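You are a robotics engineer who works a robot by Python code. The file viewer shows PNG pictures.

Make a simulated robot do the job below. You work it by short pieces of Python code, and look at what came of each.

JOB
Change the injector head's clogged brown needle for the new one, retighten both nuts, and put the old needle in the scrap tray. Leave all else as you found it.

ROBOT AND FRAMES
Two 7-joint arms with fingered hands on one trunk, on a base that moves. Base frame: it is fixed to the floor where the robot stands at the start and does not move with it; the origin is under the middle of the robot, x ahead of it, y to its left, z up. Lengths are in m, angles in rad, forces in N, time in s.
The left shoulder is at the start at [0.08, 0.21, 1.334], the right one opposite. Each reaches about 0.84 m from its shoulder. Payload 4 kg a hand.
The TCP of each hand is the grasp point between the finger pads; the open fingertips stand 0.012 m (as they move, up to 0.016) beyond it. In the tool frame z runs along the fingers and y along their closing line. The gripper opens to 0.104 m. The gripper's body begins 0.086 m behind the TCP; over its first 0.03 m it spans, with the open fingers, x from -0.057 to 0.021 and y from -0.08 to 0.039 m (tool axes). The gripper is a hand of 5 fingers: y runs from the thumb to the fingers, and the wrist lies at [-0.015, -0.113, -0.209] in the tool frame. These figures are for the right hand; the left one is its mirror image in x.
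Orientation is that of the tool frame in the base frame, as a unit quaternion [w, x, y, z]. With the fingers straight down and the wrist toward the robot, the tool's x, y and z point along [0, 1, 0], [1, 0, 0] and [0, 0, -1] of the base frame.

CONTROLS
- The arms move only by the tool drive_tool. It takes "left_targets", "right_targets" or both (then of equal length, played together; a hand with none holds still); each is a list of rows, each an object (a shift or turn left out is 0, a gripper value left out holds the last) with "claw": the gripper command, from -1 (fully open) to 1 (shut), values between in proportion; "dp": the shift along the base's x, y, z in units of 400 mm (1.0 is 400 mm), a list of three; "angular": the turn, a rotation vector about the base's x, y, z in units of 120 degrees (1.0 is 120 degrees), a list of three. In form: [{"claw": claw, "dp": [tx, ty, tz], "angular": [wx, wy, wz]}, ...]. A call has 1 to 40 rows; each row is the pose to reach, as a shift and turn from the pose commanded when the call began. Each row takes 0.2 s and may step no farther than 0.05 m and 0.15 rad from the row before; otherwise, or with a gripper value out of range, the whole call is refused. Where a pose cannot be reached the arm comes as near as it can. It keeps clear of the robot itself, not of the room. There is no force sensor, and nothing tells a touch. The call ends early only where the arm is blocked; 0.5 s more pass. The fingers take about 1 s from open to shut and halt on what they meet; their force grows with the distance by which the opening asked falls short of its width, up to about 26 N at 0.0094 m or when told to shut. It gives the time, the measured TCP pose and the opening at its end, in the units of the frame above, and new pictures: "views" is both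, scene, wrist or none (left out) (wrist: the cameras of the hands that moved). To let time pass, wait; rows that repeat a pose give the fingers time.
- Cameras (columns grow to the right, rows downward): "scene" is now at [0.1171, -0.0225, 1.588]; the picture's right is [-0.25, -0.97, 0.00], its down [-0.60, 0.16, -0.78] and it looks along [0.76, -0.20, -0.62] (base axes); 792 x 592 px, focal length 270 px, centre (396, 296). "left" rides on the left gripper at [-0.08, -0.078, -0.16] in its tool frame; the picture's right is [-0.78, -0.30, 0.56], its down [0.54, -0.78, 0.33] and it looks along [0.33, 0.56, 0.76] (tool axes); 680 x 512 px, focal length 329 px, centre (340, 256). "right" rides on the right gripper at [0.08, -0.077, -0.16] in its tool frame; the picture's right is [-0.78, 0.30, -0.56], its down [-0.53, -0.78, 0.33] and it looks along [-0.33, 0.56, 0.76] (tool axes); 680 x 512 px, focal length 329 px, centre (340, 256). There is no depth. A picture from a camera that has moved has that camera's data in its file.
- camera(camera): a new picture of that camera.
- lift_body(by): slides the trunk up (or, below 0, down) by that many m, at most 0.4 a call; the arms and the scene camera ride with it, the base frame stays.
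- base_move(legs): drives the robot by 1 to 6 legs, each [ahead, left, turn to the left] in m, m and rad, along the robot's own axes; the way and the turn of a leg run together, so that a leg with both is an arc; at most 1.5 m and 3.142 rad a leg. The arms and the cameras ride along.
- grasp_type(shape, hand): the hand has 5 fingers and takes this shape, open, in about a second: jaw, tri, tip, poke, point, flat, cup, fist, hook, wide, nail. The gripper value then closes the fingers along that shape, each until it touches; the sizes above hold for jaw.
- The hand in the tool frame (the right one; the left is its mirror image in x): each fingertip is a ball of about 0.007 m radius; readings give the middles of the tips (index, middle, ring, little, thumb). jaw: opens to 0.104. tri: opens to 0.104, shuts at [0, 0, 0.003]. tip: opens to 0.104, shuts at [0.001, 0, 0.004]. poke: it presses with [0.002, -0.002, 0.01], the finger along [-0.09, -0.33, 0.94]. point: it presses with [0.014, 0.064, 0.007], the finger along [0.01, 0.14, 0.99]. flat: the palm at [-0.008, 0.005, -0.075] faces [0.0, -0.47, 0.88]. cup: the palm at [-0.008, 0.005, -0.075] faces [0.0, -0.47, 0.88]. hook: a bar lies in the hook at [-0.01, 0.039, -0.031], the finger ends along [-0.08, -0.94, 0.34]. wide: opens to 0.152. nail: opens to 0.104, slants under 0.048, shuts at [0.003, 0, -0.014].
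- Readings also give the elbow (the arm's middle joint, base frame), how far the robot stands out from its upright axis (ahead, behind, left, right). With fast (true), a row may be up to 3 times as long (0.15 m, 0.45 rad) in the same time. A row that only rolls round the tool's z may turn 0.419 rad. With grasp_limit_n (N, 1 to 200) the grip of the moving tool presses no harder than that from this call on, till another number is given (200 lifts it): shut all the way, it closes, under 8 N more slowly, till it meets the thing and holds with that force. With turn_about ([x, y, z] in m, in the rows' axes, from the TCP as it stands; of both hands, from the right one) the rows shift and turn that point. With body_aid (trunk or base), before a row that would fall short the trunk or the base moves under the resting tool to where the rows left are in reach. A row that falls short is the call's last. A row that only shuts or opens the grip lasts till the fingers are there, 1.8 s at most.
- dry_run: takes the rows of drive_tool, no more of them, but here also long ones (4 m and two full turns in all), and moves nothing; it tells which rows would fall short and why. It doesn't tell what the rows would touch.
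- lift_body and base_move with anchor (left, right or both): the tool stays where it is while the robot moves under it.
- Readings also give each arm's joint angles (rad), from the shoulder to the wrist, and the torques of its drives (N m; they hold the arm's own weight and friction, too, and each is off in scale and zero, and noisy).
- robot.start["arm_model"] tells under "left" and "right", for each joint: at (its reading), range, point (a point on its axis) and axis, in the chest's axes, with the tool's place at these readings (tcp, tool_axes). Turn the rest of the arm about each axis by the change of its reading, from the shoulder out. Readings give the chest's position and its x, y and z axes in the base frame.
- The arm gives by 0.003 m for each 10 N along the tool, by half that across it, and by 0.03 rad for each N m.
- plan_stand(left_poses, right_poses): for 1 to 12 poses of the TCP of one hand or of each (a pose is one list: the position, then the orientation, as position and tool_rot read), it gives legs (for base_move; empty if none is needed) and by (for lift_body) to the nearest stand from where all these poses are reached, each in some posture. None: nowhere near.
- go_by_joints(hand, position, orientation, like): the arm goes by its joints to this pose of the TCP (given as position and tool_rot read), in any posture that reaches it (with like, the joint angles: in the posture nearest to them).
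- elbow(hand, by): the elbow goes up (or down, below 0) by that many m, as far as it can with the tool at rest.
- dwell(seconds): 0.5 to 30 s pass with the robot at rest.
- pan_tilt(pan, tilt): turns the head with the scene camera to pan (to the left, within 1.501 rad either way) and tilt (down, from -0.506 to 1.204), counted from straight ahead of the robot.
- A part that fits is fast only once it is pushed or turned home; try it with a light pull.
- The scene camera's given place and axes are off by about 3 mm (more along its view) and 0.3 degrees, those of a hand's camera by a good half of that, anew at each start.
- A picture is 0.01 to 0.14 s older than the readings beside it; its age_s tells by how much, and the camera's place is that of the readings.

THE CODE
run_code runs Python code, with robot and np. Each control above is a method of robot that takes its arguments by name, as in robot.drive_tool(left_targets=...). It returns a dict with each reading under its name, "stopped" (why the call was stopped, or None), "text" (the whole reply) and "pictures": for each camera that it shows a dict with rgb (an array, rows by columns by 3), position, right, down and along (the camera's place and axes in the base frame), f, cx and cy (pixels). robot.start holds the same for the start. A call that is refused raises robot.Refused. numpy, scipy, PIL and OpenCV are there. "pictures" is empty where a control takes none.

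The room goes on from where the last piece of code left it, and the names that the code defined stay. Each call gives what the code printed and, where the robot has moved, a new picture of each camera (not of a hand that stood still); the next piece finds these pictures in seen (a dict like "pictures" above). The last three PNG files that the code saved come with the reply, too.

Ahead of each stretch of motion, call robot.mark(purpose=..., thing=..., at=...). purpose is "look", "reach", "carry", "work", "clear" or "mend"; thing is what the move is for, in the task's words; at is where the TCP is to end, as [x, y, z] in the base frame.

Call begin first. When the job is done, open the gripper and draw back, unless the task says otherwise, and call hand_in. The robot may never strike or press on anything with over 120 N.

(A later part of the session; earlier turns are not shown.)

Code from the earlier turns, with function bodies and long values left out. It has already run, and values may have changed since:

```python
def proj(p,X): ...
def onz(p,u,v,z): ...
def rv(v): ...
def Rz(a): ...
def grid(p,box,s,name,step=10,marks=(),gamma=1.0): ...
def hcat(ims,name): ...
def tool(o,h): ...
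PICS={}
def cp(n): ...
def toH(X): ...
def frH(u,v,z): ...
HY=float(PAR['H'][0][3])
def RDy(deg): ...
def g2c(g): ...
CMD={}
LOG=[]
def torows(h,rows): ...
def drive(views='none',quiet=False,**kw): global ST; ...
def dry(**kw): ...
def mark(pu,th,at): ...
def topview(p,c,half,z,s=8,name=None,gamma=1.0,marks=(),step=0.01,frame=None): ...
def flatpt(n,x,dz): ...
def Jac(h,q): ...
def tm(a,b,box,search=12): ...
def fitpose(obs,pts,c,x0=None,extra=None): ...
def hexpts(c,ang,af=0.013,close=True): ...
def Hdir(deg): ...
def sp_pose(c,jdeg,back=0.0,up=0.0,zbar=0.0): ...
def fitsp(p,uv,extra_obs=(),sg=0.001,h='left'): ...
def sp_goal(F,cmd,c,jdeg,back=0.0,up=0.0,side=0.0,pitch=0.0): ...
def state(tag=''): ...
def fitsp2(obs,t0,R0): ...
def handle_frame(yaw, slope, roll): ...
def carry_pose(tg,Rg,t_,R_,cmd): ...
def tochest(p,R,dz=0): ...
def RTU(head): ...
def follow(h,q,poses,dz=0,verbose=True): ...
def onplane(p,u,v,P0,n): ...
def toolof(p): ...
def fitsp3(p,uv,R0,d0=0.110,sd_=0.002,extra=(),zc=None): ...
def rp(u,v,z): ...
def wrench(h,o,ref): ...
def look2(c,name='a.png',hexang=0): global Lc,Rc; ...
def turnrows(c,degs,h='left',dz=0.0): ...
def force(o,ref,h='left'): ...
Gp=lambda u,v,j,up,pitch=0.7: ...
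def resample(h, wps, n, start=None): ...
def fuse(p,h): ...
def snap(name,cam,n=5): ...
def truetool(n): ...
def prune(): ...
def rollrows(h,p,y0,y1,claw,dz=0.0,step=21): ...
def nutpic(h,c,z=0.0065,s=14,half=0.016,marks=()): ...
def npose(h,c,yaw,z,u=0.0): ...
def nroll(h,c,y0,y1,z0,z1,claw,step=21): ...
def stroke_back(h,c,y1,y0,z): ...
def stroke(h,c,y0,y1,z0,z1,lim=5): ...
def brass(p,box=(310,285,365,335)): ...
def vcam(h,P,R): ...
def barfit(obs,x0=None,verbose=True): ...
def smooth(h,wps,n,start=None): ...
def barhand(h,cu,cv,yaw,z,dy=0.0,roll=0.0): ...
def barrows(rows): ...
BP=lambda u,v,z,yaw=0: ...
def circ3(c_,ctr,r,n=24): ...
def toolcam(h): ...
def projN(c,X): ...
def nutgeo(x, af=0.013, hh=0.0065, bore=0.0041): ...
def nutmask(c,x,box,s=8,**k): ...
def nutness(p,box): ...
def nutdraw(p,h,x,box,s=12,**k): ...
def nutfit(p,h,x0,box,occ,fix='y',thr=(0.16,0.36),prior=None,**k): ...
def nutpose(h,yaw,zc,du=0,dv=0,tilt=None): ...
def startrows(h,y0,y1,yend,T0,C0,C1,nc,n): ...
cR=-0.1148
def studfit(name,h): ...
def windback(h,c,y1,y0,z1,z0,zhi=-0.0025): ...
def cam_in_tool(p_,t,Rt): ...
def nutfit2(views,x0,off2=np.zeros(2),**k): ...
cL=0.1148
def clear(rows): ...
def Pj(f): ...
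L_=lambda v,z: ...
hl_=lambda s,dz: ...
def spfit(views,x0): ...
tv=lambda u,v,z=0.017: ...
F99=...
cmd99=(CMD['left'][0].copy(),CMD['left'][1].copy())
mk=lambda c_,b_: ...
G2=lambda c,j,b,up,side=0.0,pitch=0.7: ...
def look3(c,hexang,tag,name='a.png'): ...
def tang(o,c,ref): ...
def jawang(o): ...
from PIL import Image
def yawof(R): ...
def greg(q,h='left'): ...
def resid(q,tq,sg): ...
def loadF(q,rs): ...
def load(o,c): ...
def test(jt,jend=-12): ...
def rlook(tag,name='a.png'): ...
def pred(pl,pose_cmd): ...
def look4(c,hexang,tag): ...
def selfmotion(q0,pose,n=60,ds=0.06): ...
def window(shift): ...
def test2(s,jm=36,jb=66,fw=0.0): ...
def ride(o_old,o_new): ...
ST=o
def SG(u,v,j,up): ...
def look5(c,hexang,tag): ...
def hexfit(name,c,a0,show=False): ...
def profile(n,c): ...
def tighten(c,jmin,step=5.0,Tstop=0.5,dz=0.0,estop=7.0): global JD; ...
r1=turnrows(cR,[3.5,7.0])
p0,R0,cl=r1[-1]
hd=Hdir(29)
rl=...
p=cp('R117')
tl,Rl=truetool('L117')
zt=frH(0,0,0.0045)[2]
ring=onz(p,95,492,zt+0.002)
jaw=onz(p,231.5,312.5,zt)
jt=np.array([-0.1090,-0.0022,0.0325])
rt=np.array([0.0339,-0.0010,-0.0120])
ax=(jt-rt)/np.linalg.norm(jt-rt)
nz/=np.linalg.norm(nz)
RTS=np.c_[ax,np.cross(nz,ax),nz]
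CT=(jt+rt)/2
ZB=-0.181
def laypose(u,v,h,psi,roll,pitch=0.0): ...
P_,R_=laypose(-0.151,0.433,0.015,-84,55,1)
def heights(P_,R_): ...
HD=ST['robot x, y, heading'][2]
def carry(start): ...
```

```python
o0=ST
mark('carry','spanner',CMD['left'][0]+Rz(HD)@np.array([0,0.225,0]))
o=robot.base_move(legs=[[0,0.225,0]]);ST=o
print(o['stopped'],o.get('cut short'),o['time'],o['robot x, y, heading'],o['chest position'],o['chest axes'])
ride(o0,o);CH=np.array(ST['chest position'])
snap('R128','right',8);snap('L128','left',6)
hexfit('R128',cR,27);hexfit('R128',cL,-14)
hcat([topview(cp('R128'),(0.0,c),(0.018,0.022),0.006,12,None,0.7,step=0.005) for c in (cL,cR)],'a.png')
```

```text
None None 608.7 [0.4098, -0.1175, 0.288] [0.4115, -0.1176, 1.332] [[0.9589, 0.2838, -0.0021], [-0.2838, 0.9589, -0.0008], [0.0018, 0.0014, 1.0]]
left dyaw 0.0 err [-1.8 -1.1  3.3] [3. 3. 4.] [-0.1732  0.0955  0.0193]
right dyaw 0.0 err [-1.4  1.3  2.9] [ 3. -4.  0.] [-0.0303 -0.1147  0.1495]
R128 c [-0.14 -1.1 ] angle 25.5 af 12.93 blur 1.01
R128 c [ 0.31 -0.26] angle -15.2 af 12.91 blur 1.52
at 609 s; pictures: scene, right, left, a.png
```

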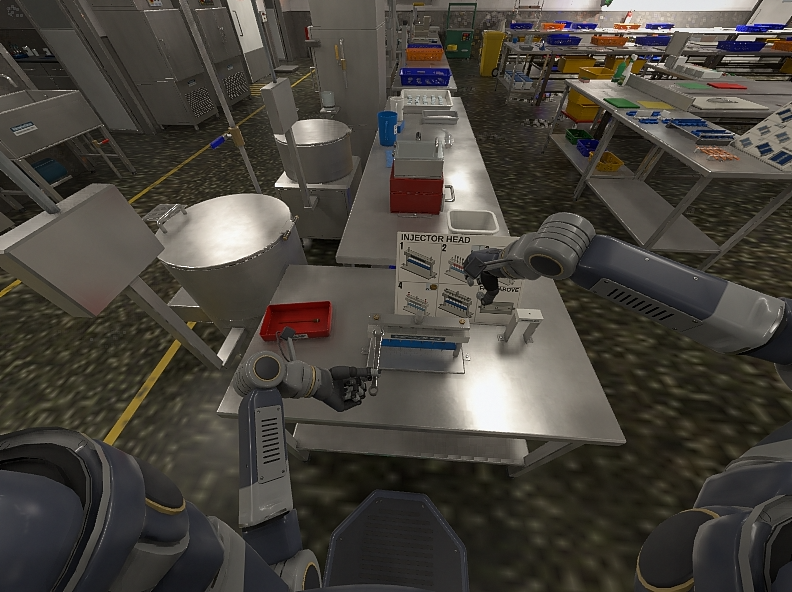

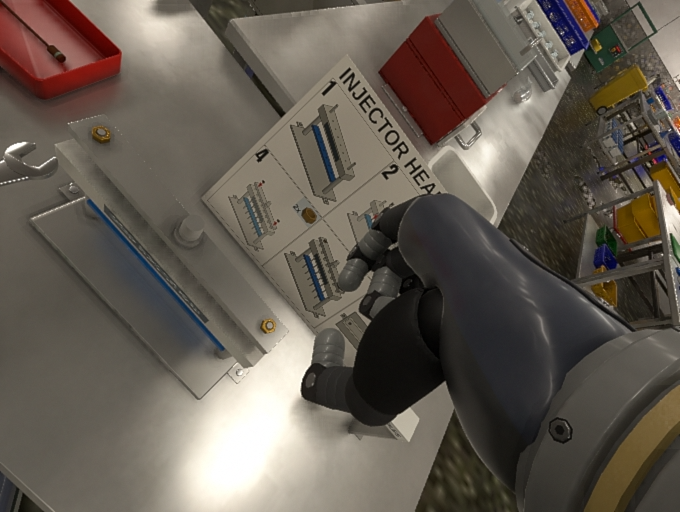

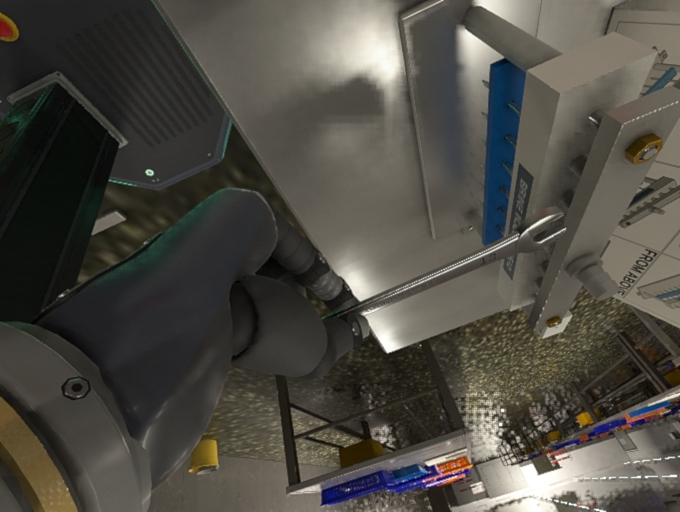

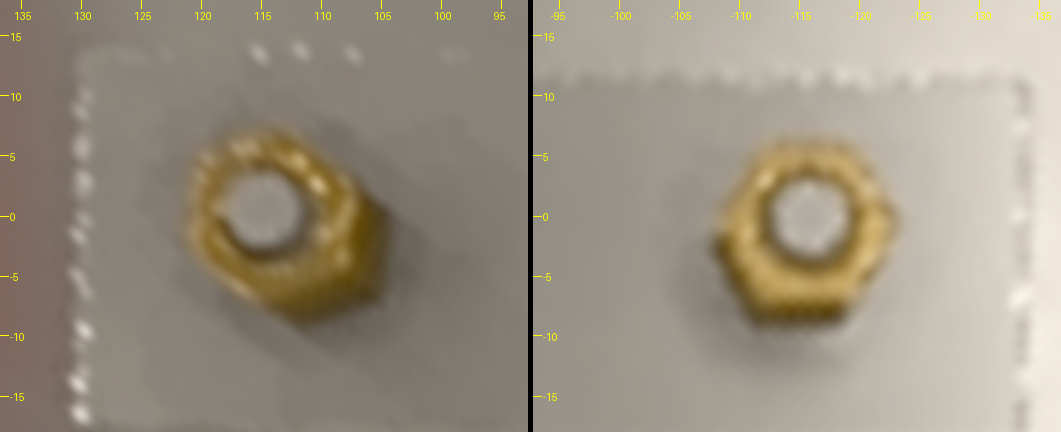

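```python
CMD['left'][0][2]+=0.002;CMD['right'][0][2]+=0.002
rows=carry(tuple(CMD['left']))
for r in rows[::2]:
    print(toH(r[0]).round(3),'jaw',toH(r[0]+r[1]@jt).round(3),{k:int(v) for k,v in heights(r[0],r[1]).items() if k in('jaw','kn1','index')})
dry(left=rows)
mark('carry','spanner',laypose(-0.151,0.433,0.014,-84,55,1)[0])
o=drive(left=rows)
snap('L129','left',5)
hcat([grid(cp(n),(300,180,600,380),2.5,None,20,gamma=0.7) for n in ('L128','L129')],'a.png')
```

```text
[-0.172  0.102  0.018] jaw [-0.058  0.102  0.016] {'index': 189, 'kn1': 162, 'jaw': 194}
[-0.173  0.135  0.017] jaw [-0.06   0.127  0.016] {'index': 188, 'kn1': 161, 'jaw': 194}
[-0.175  0.195  0.012] jaw [-0.064  0.171  0.014] {'index': 184, 'kn1': 159, 'jaw': 190}
[-0.176  0.262  0.003] jaw [-0.071  0.218  0.004] {'index': 174, 'kn1': 154, 'jaw': 180}
[-0.176  0.321 -0.015] jaw [-0.082  0.256 -0.01 ] {'index': 156, 'kn1': 141, 'jaw': 164}
[-0.175  0.373 -0.044] jaw [-0.097  0.291 -0.038] {'index': 127, 'kn1': 120, 'jaw': 135}
[-0.171  0.415 -0.075] jaw [-0.111  0.318 -0.072] {'index': 95, 'kn1': 98, 'jaw': 99}
[-0.162  0.445 -0.104] jaw [-0.124  0.338 -0.102] {'index': 66, 'kn1': 78, 'jaw': 68}
[-0.157  0.463 -0.128] jaw [-0.135  0.352 -0.126] {'index': 42, 'kn1': 62, 'jaw': 43}
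[-0.155  0.471 -0.14 ] jaw [-0.142  0.358 -0.14 ] {'index': 30, 'kn1': 54, 'jaw': 28}
every row is in reach
left fingertips at the last pose, as now bent (base frame): [[0.658, 0.416, 0.837], [0.671, 0.451, 0.889], [0.662, 0.467, 0.892], [0.656, 0.479, 0.894], [0.649, 0.413, 0.844]]
left t 613.9 H [-0.1562  0.4702 -0.1397] err mm [-1.5 -1.6  2.4] rot mrad [-3. -6. -1.] gap 0.0 q [ 1.38  0.76 -1.25  1.02  1.   -1.31 -0.17]
at 614 s; pictures: scene, left, a.png
```

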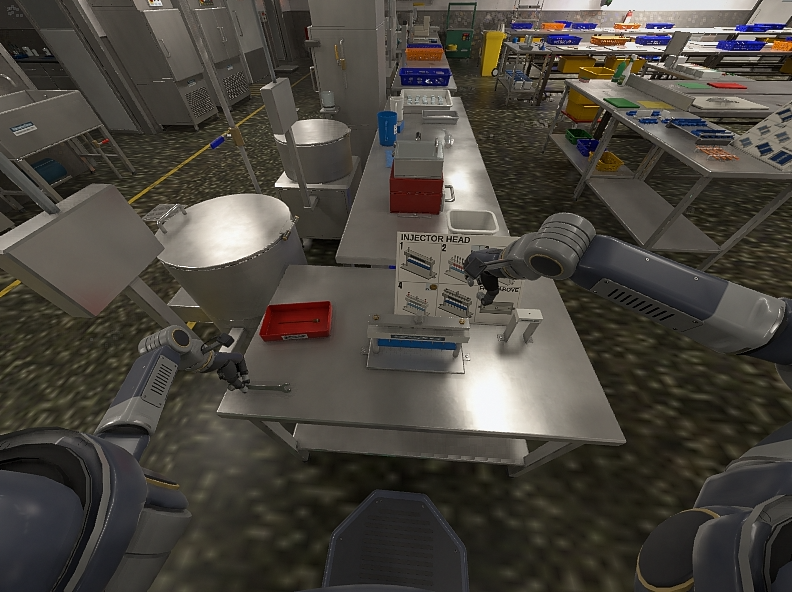

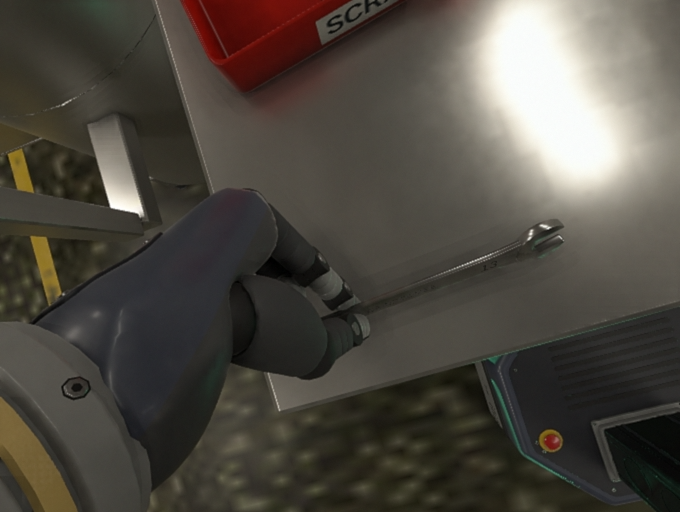

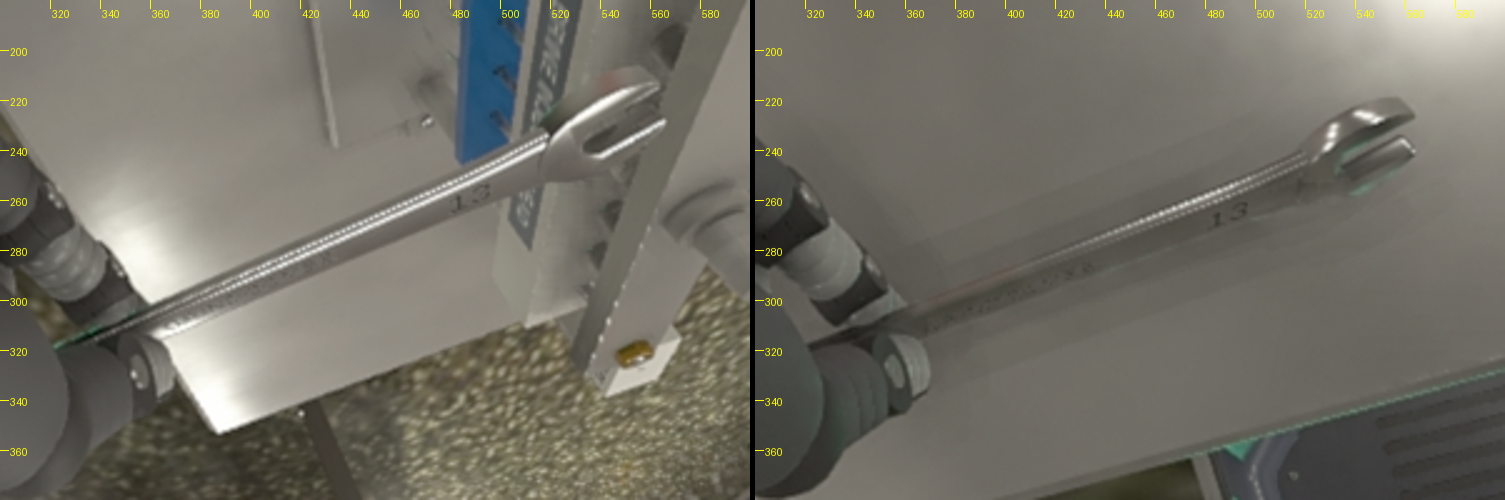

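```python
PL=laypose(-0.150,0.434,0.0125,-84,53,-1.0)
print(heights(*PL),toH(PL[0]))
rows=smooth('left',[(*PL,1.0)],5)
o=drive(left=rows)
t,R=tool(o,'left');print(heights(t,R),o['left_fingertips'][0],o['left_fingertips'][4])
q=np.array(o['left_joint angles']);print(loadF(q,resid(q,np.array(o['left_joint torques']),np.zeros(7)))[0].round(1))
snap('L130','left',5)
hcat([grid(cp(n),(300,180,600,380),2.5,None,20,gamma=0.7) for n in ('L129','L130')],'a.png')
```

```text
{'index': np.float64(-0.6), 'thumb': np.float64(5.4), 'idxmid': np.float64(8.9), 'kn1': np.float64(19.6), 'kn2': np.float64(40.1), 'jaw': np.float64(2.1), 'ring': np.float64(1.5)} [-0.1538  0.4727 -0.171 ]
left t 615.1 H [-0.1556  0.4703 -0.1693] err mm [-1.8 -2.4  1.7] rot mrad [-2. -1.  0.] gap 0.0 q [ 1.28  0.77 -1.22  0.84  1.04 -1.27 -0.24]
{'index': np.float64(1.1), 'thumb': np.float64(7.1), 'idxmid': np.float64(10.5), 'kn1': np.float64(21.2), 'kn2': np.float64(41.9), 'jaw': np.float64(4.0), 'ring': np.float64(3.1)} [-0.0019, 0.0017, 0.0039] [-0.0005, -0.0095, 0.0034]
[0.  0.7 1.7]
at 615 s; pictures: scene, left, a.png
```

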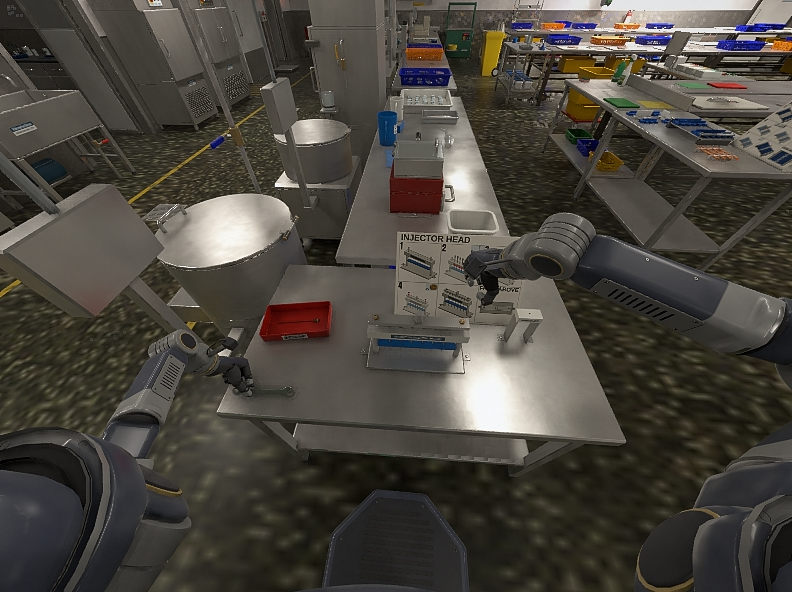

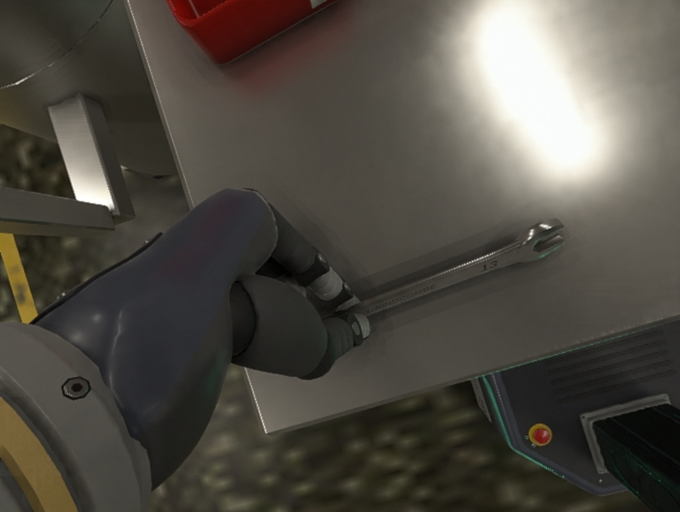

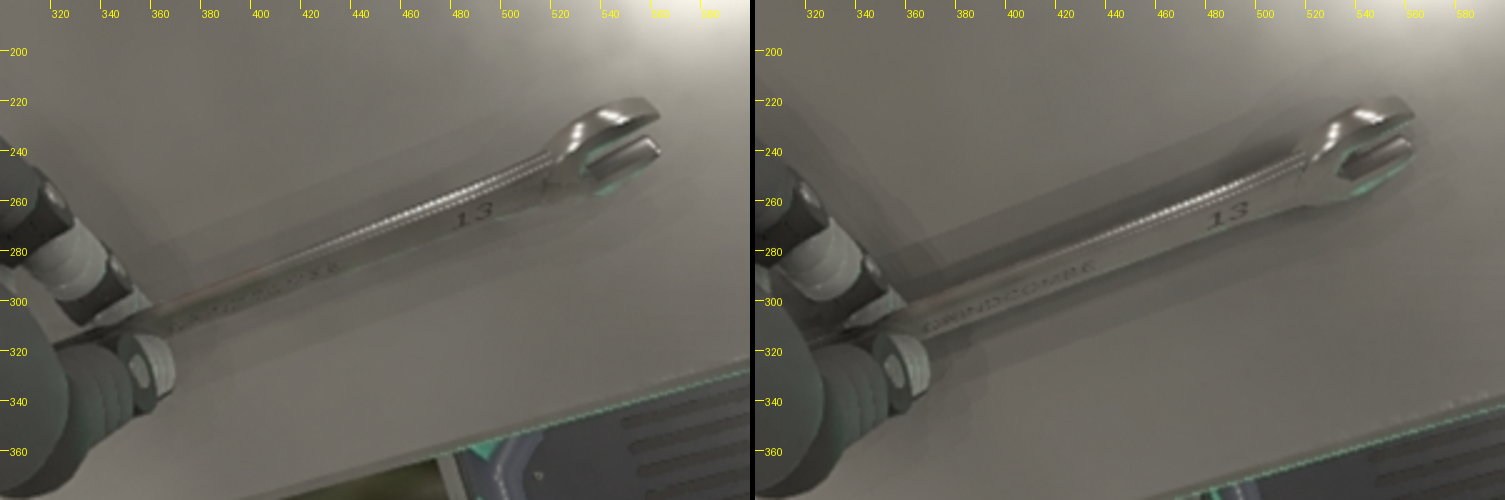

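```python
P_,R_,_=CMD['left'];fw=Hdir(6);up=np.array([0,0,1.0])
rows=[(P_+0.0000*fw+0.0008*up,R_,g2c(0.005)),
      (P_+0.0005*fw+0.0022*up,R_,g2c(0.009)),
      (P_+0.002*fw+0.0037*up,R_,g2c(0.013)),
      (P_+0.005*fw+0.005*up,R_,g2c(0.017)),
      (P_+0.009*fw+0.008*up,R_,g2c(0.021)),
      (P_+0.013*fw+0.015*up,R_,g2c(0.025)),
      (P_+0.016*fw+0.027*up,R_,g2c(0.030)),
      (P_+0.017*fw+0.040*up,R_,g2c(0.034)),
      (P_+0.017*fw+0.046*up,R_,g2c(0.036))]
dry(left=rows)
mark('clear','spanner',rows[-1][0])
o=drive(left=rows)
snap('L131','left',5);snap('S131','scene',3)
topview(cp('L131'),(-0.14,0.42),(0.09,0.14),ZB+0.004,4,'a.png',0.7,step=0.02,marks=[(-0.138,0.359),(-0.155,0.507)])
```

```text
every row is in reach
left fingertips at the last pose, as now bent (base frame): [[0.674, 0.423, 0.855], [0.688, 0.461, 0.905], [0.679, 0.477, 0.907], [0.673, 0.489, 0.909], [0.666, 0.421, 0.861]]
left t 617.8 H [-0.1381  0.471  -0.122 ] err mm [-1.2 -3.5  3. ] rot mrad [ 0. -4. -2.] gap 0.0371 q [ 1.27  0.84 -1.21  0.93  1.07 -1.36 -0.16]
at 618 s; pictures: scene, left, a.png
```

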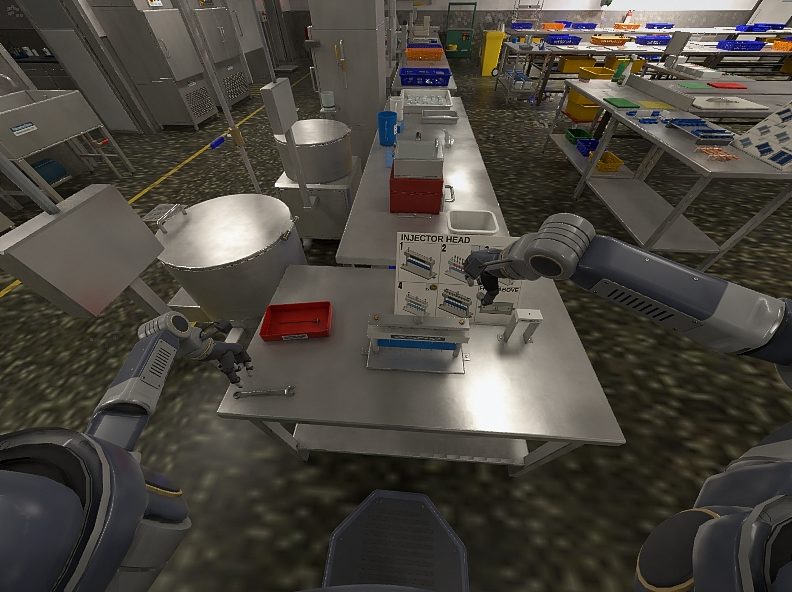

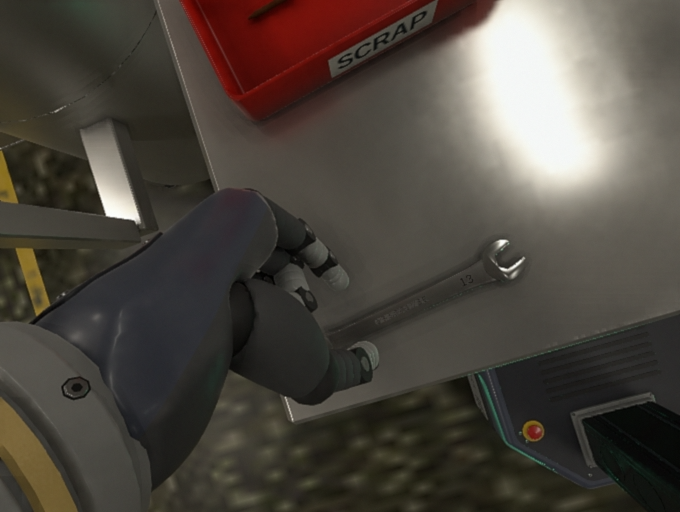

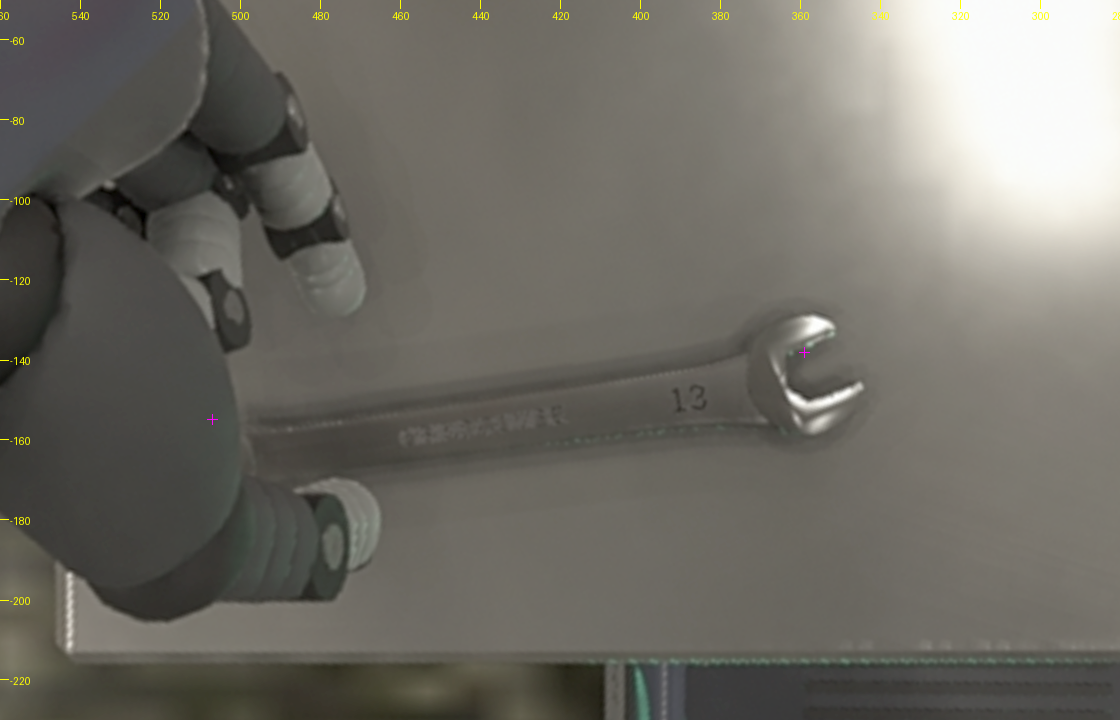

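```python
snap('R131','right',8);hexfit('R131',cR,26);hexfit('R131',cL,-15)
PLh=frH(-0.20,0.44,0.04);Rl_=CMD['left'][1]
PRh=frH(-0.14,-0.22,0.17);Rr_=CMD['right'][1]
rl=smooth('left',[(PLh,Rl_,-1.0)],8);rr=smooth('right',[(PRh,Rr_,-1.0)],8)
dry(left=rl,right=rr)
mark('clear','injector head',PLh)
o=drive(left=rl,right=rr)
ps=snap('S132','scene',6);pr=snap('R132','right',6);pl=snap('L132','left',6)
grid(ps,(200,220,640,460),3,'a.png',40)
print([k for k in PICS if k.startswith('S')])
grid(cp('S2'),(200,220,640,460),3,'b.png',40)
```

```text
R131 c [-0.77  0.58] angle 25.2 af 12.94 blur 1.06
R131 c [-0.18  1.73] angle -15.4 af 12.96 blur 1.52
every row is in reach
left fingertips at the last pose, as now bent (base frame): [[0.641, 0.381, 1.007], [0.632, 0.403, 1.062], [0.623, 0.42, 1.065], [0.618, 0.432, 1.067], [0.602, 0.365, 1.035]]
right fingertips at the last pose, as now bent (base frame): [[0.889, -0.222, 1.166], [0.877, -0.245, 1.2], [0.884, -0.26, 1.208], [0.89, -0.269, 1.215], [0.857, -0.246, 1.168]]
left t 620.6 H [-0.2016  0.4382  0.0423] err mm [-1.6 -1.8  2.3] rot mrad [-1. -2.  0.] gap 0.0928 q [ 1.56  0.91 -1.17  1.57  1.14 -1.8   0.13]
right t 620.6 H [-0.1423 -0.2202  0.1702] err mm [-2.3 -0.2  0.2] rot mrad [ 2. -4.  0.] gap 0.0977 q [ 1.44  1.54 -1.44  2.16  1.38 -1.09  0.41]
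['S0', 'S1', 'S2', 'S3', 'S46', 'S66', 'S70', 'S97', 'Sq1', 'S131', 'S132']
at 632 s; pictures: scene, right, left, a.png, b.png
```

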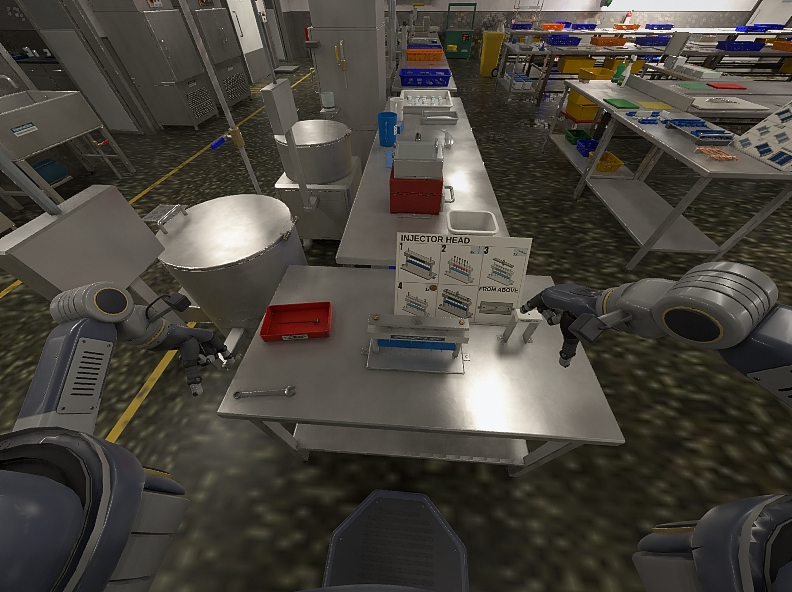

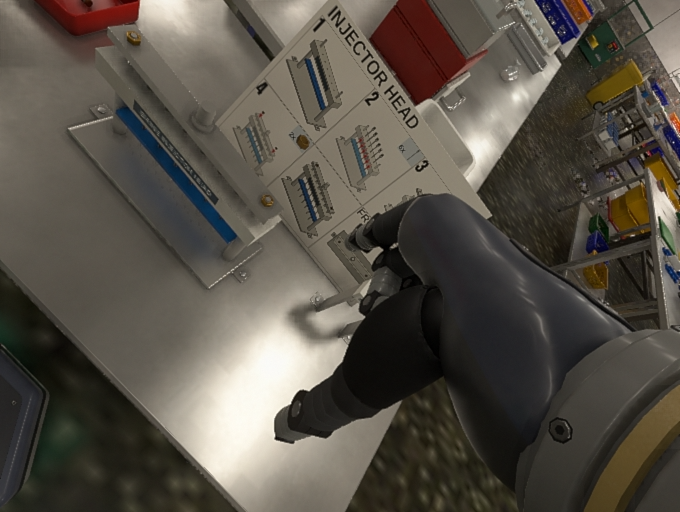

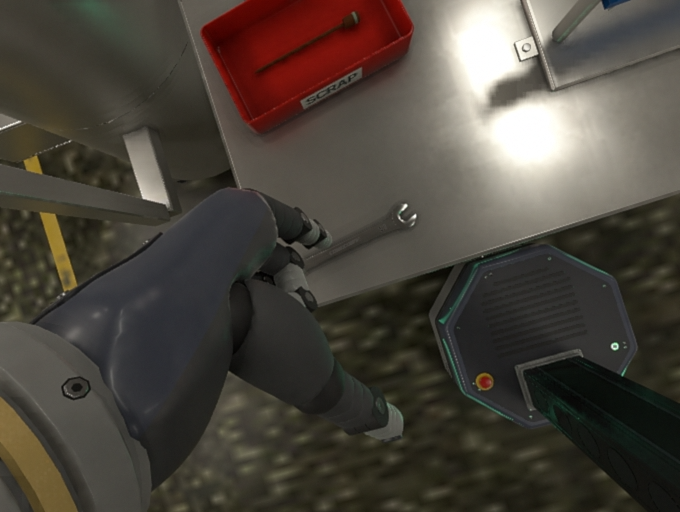

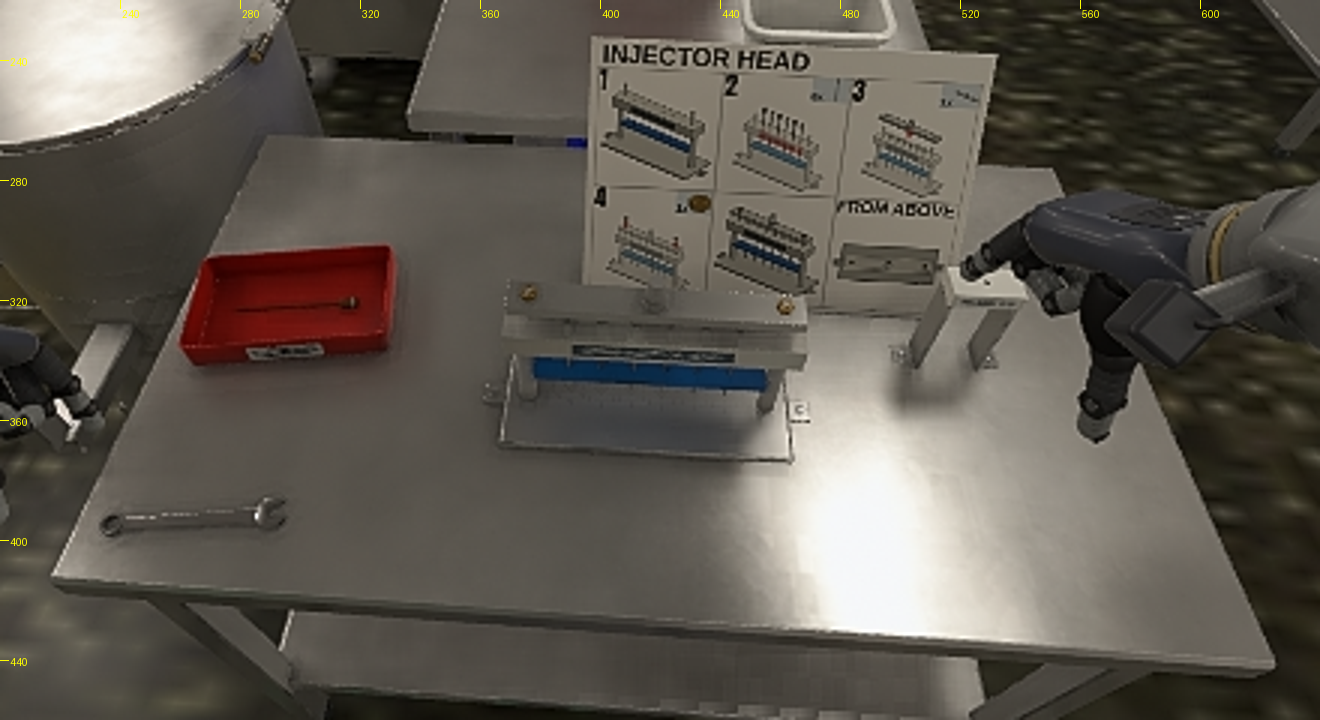

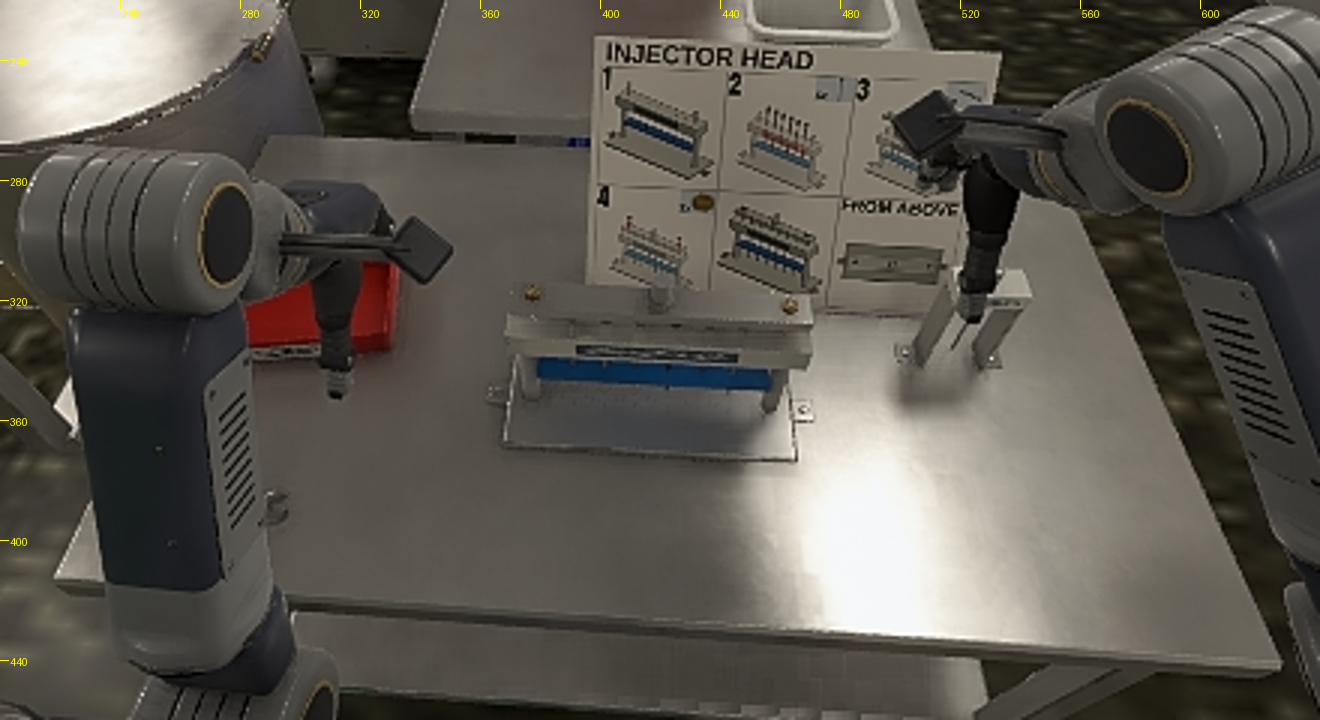

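```python
hexfit('R132',cR,26);hexfit('R132',cL,-15)
o1=robot.camera(camera='right');print(o1.get('time'))
snap('R133','right',8)
hexfit('R133',cR,26);hexfit('R133',cL,-15)
o2=robot.camera(camera='scene');print(o2.get('time'))
p=cp('R133');grid(p,(80,10,320,290),4,'a.png',20,gamma=0.7)
a=cp('R132')['rgb'].astype(float);b=p['rgb'].astype(float)
Image.fromarray(np.clip(128+4*(b-a),0,255).astype(np.uint8)).save('b.png')
```

```text
R132 c [ 0.85 -1.19] angle 36.9 af 13.82 blur 1.38
R132 c [ 1.12 -0.26] angle -53.4 af 12.68 blur 1.69
None
R133 c [ 0.79 -1.21] angle 36.7 af 13.78 blur 1.38
R133 c [ 1.08 -0.26] angle -54.5 af 12.72 blur 1.67
None
at 641 s; pictures: a.png, b.png
```

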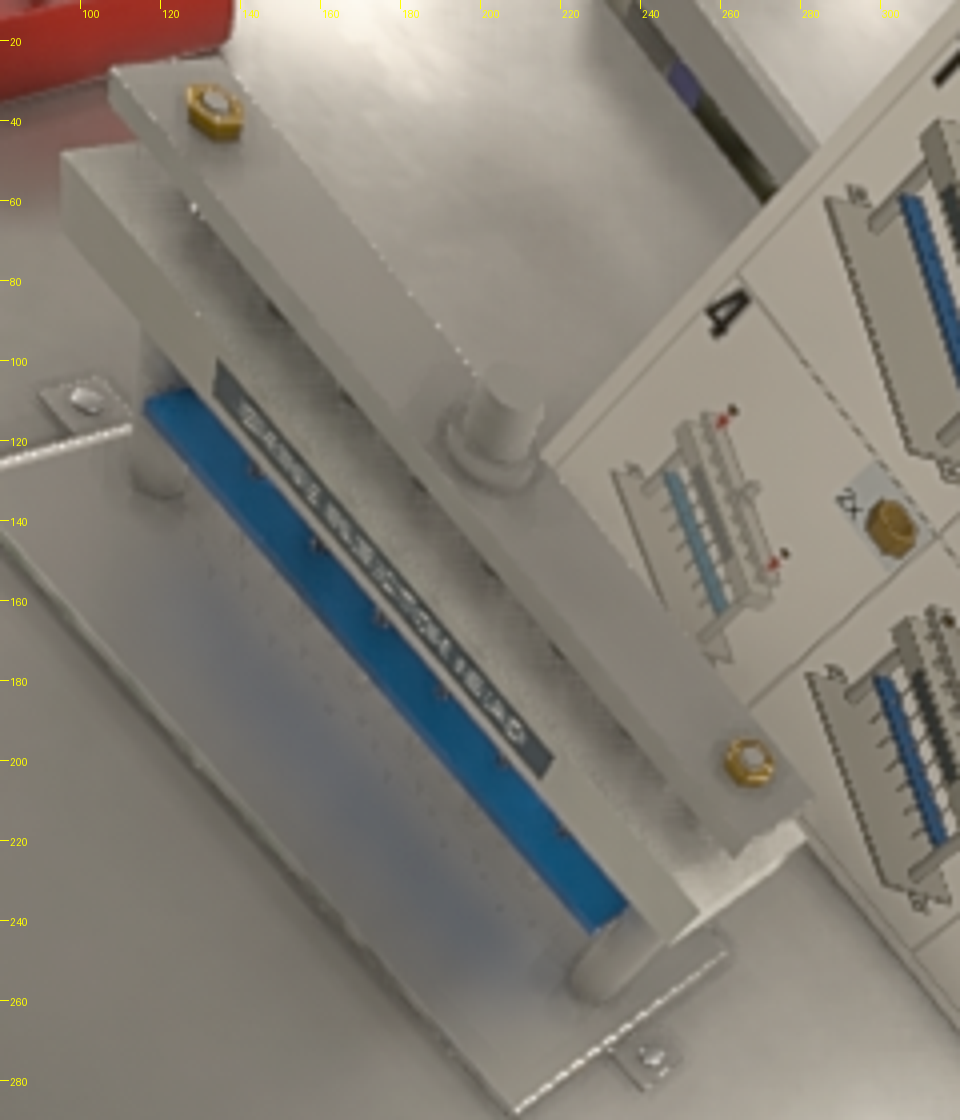

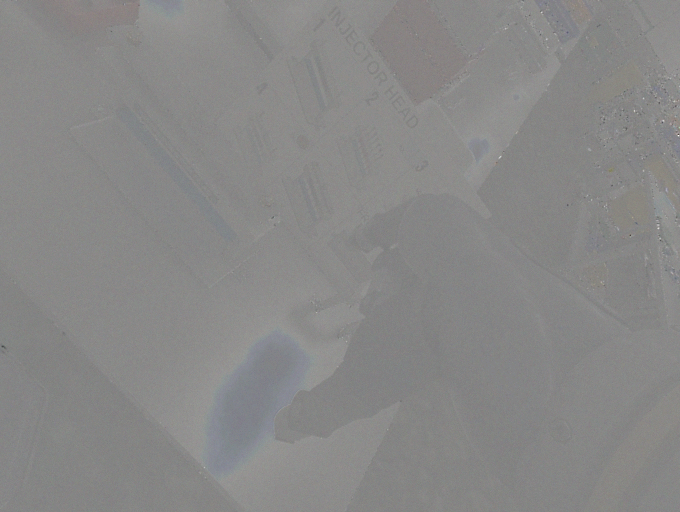

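```python
for c,nm in ((cL,'a.png'),(cR,'b.png')):
    ims=[]
    for n in ('R131','R132','R133'):
        ims.append(topview(cp(n),(0.0,c),(0.016,0.016),0.0062,14,None,0.7,step=0.005))
    hcat(ims,nm)
ims=[]
for c in (cL,cR):
    for n in ('R131','R133'):
        p=cp(n);x=proj(p,frH(0,c,0.003));ims.append(grid(p,(x[0]-13,x[1]-13,x[0]+13,x[1]+13),14,None,5,gamma=0.7))
hcat(ims,'c.png')
```

```text
at 641 s; pictures: a.png, b.png, c.png
```

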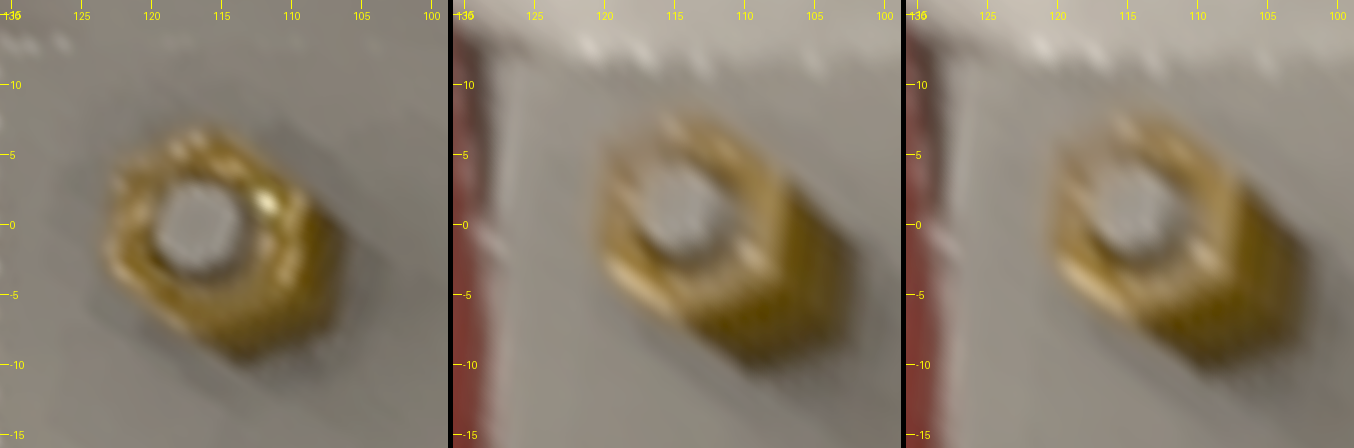

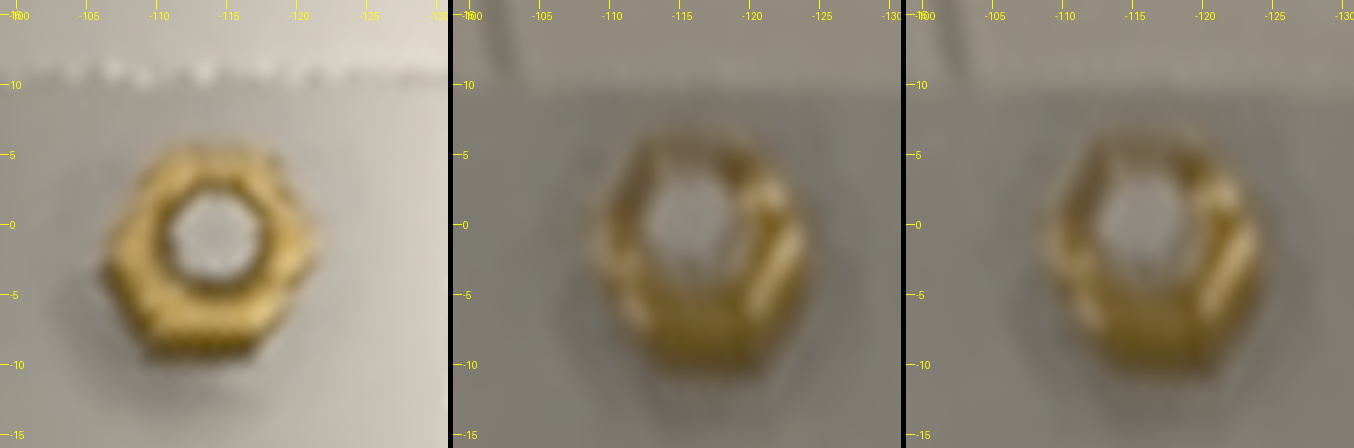

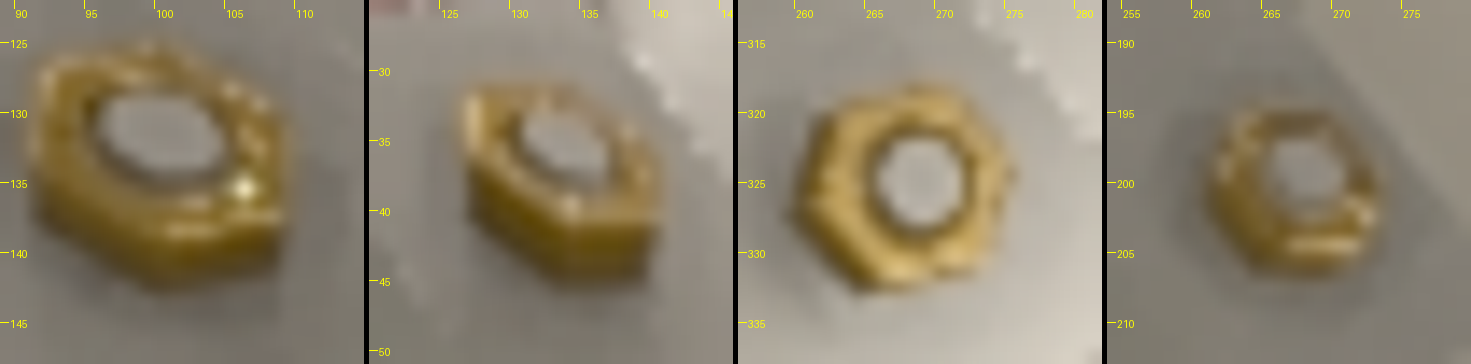

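Request:
hand_in()

```text
Handed in.
```

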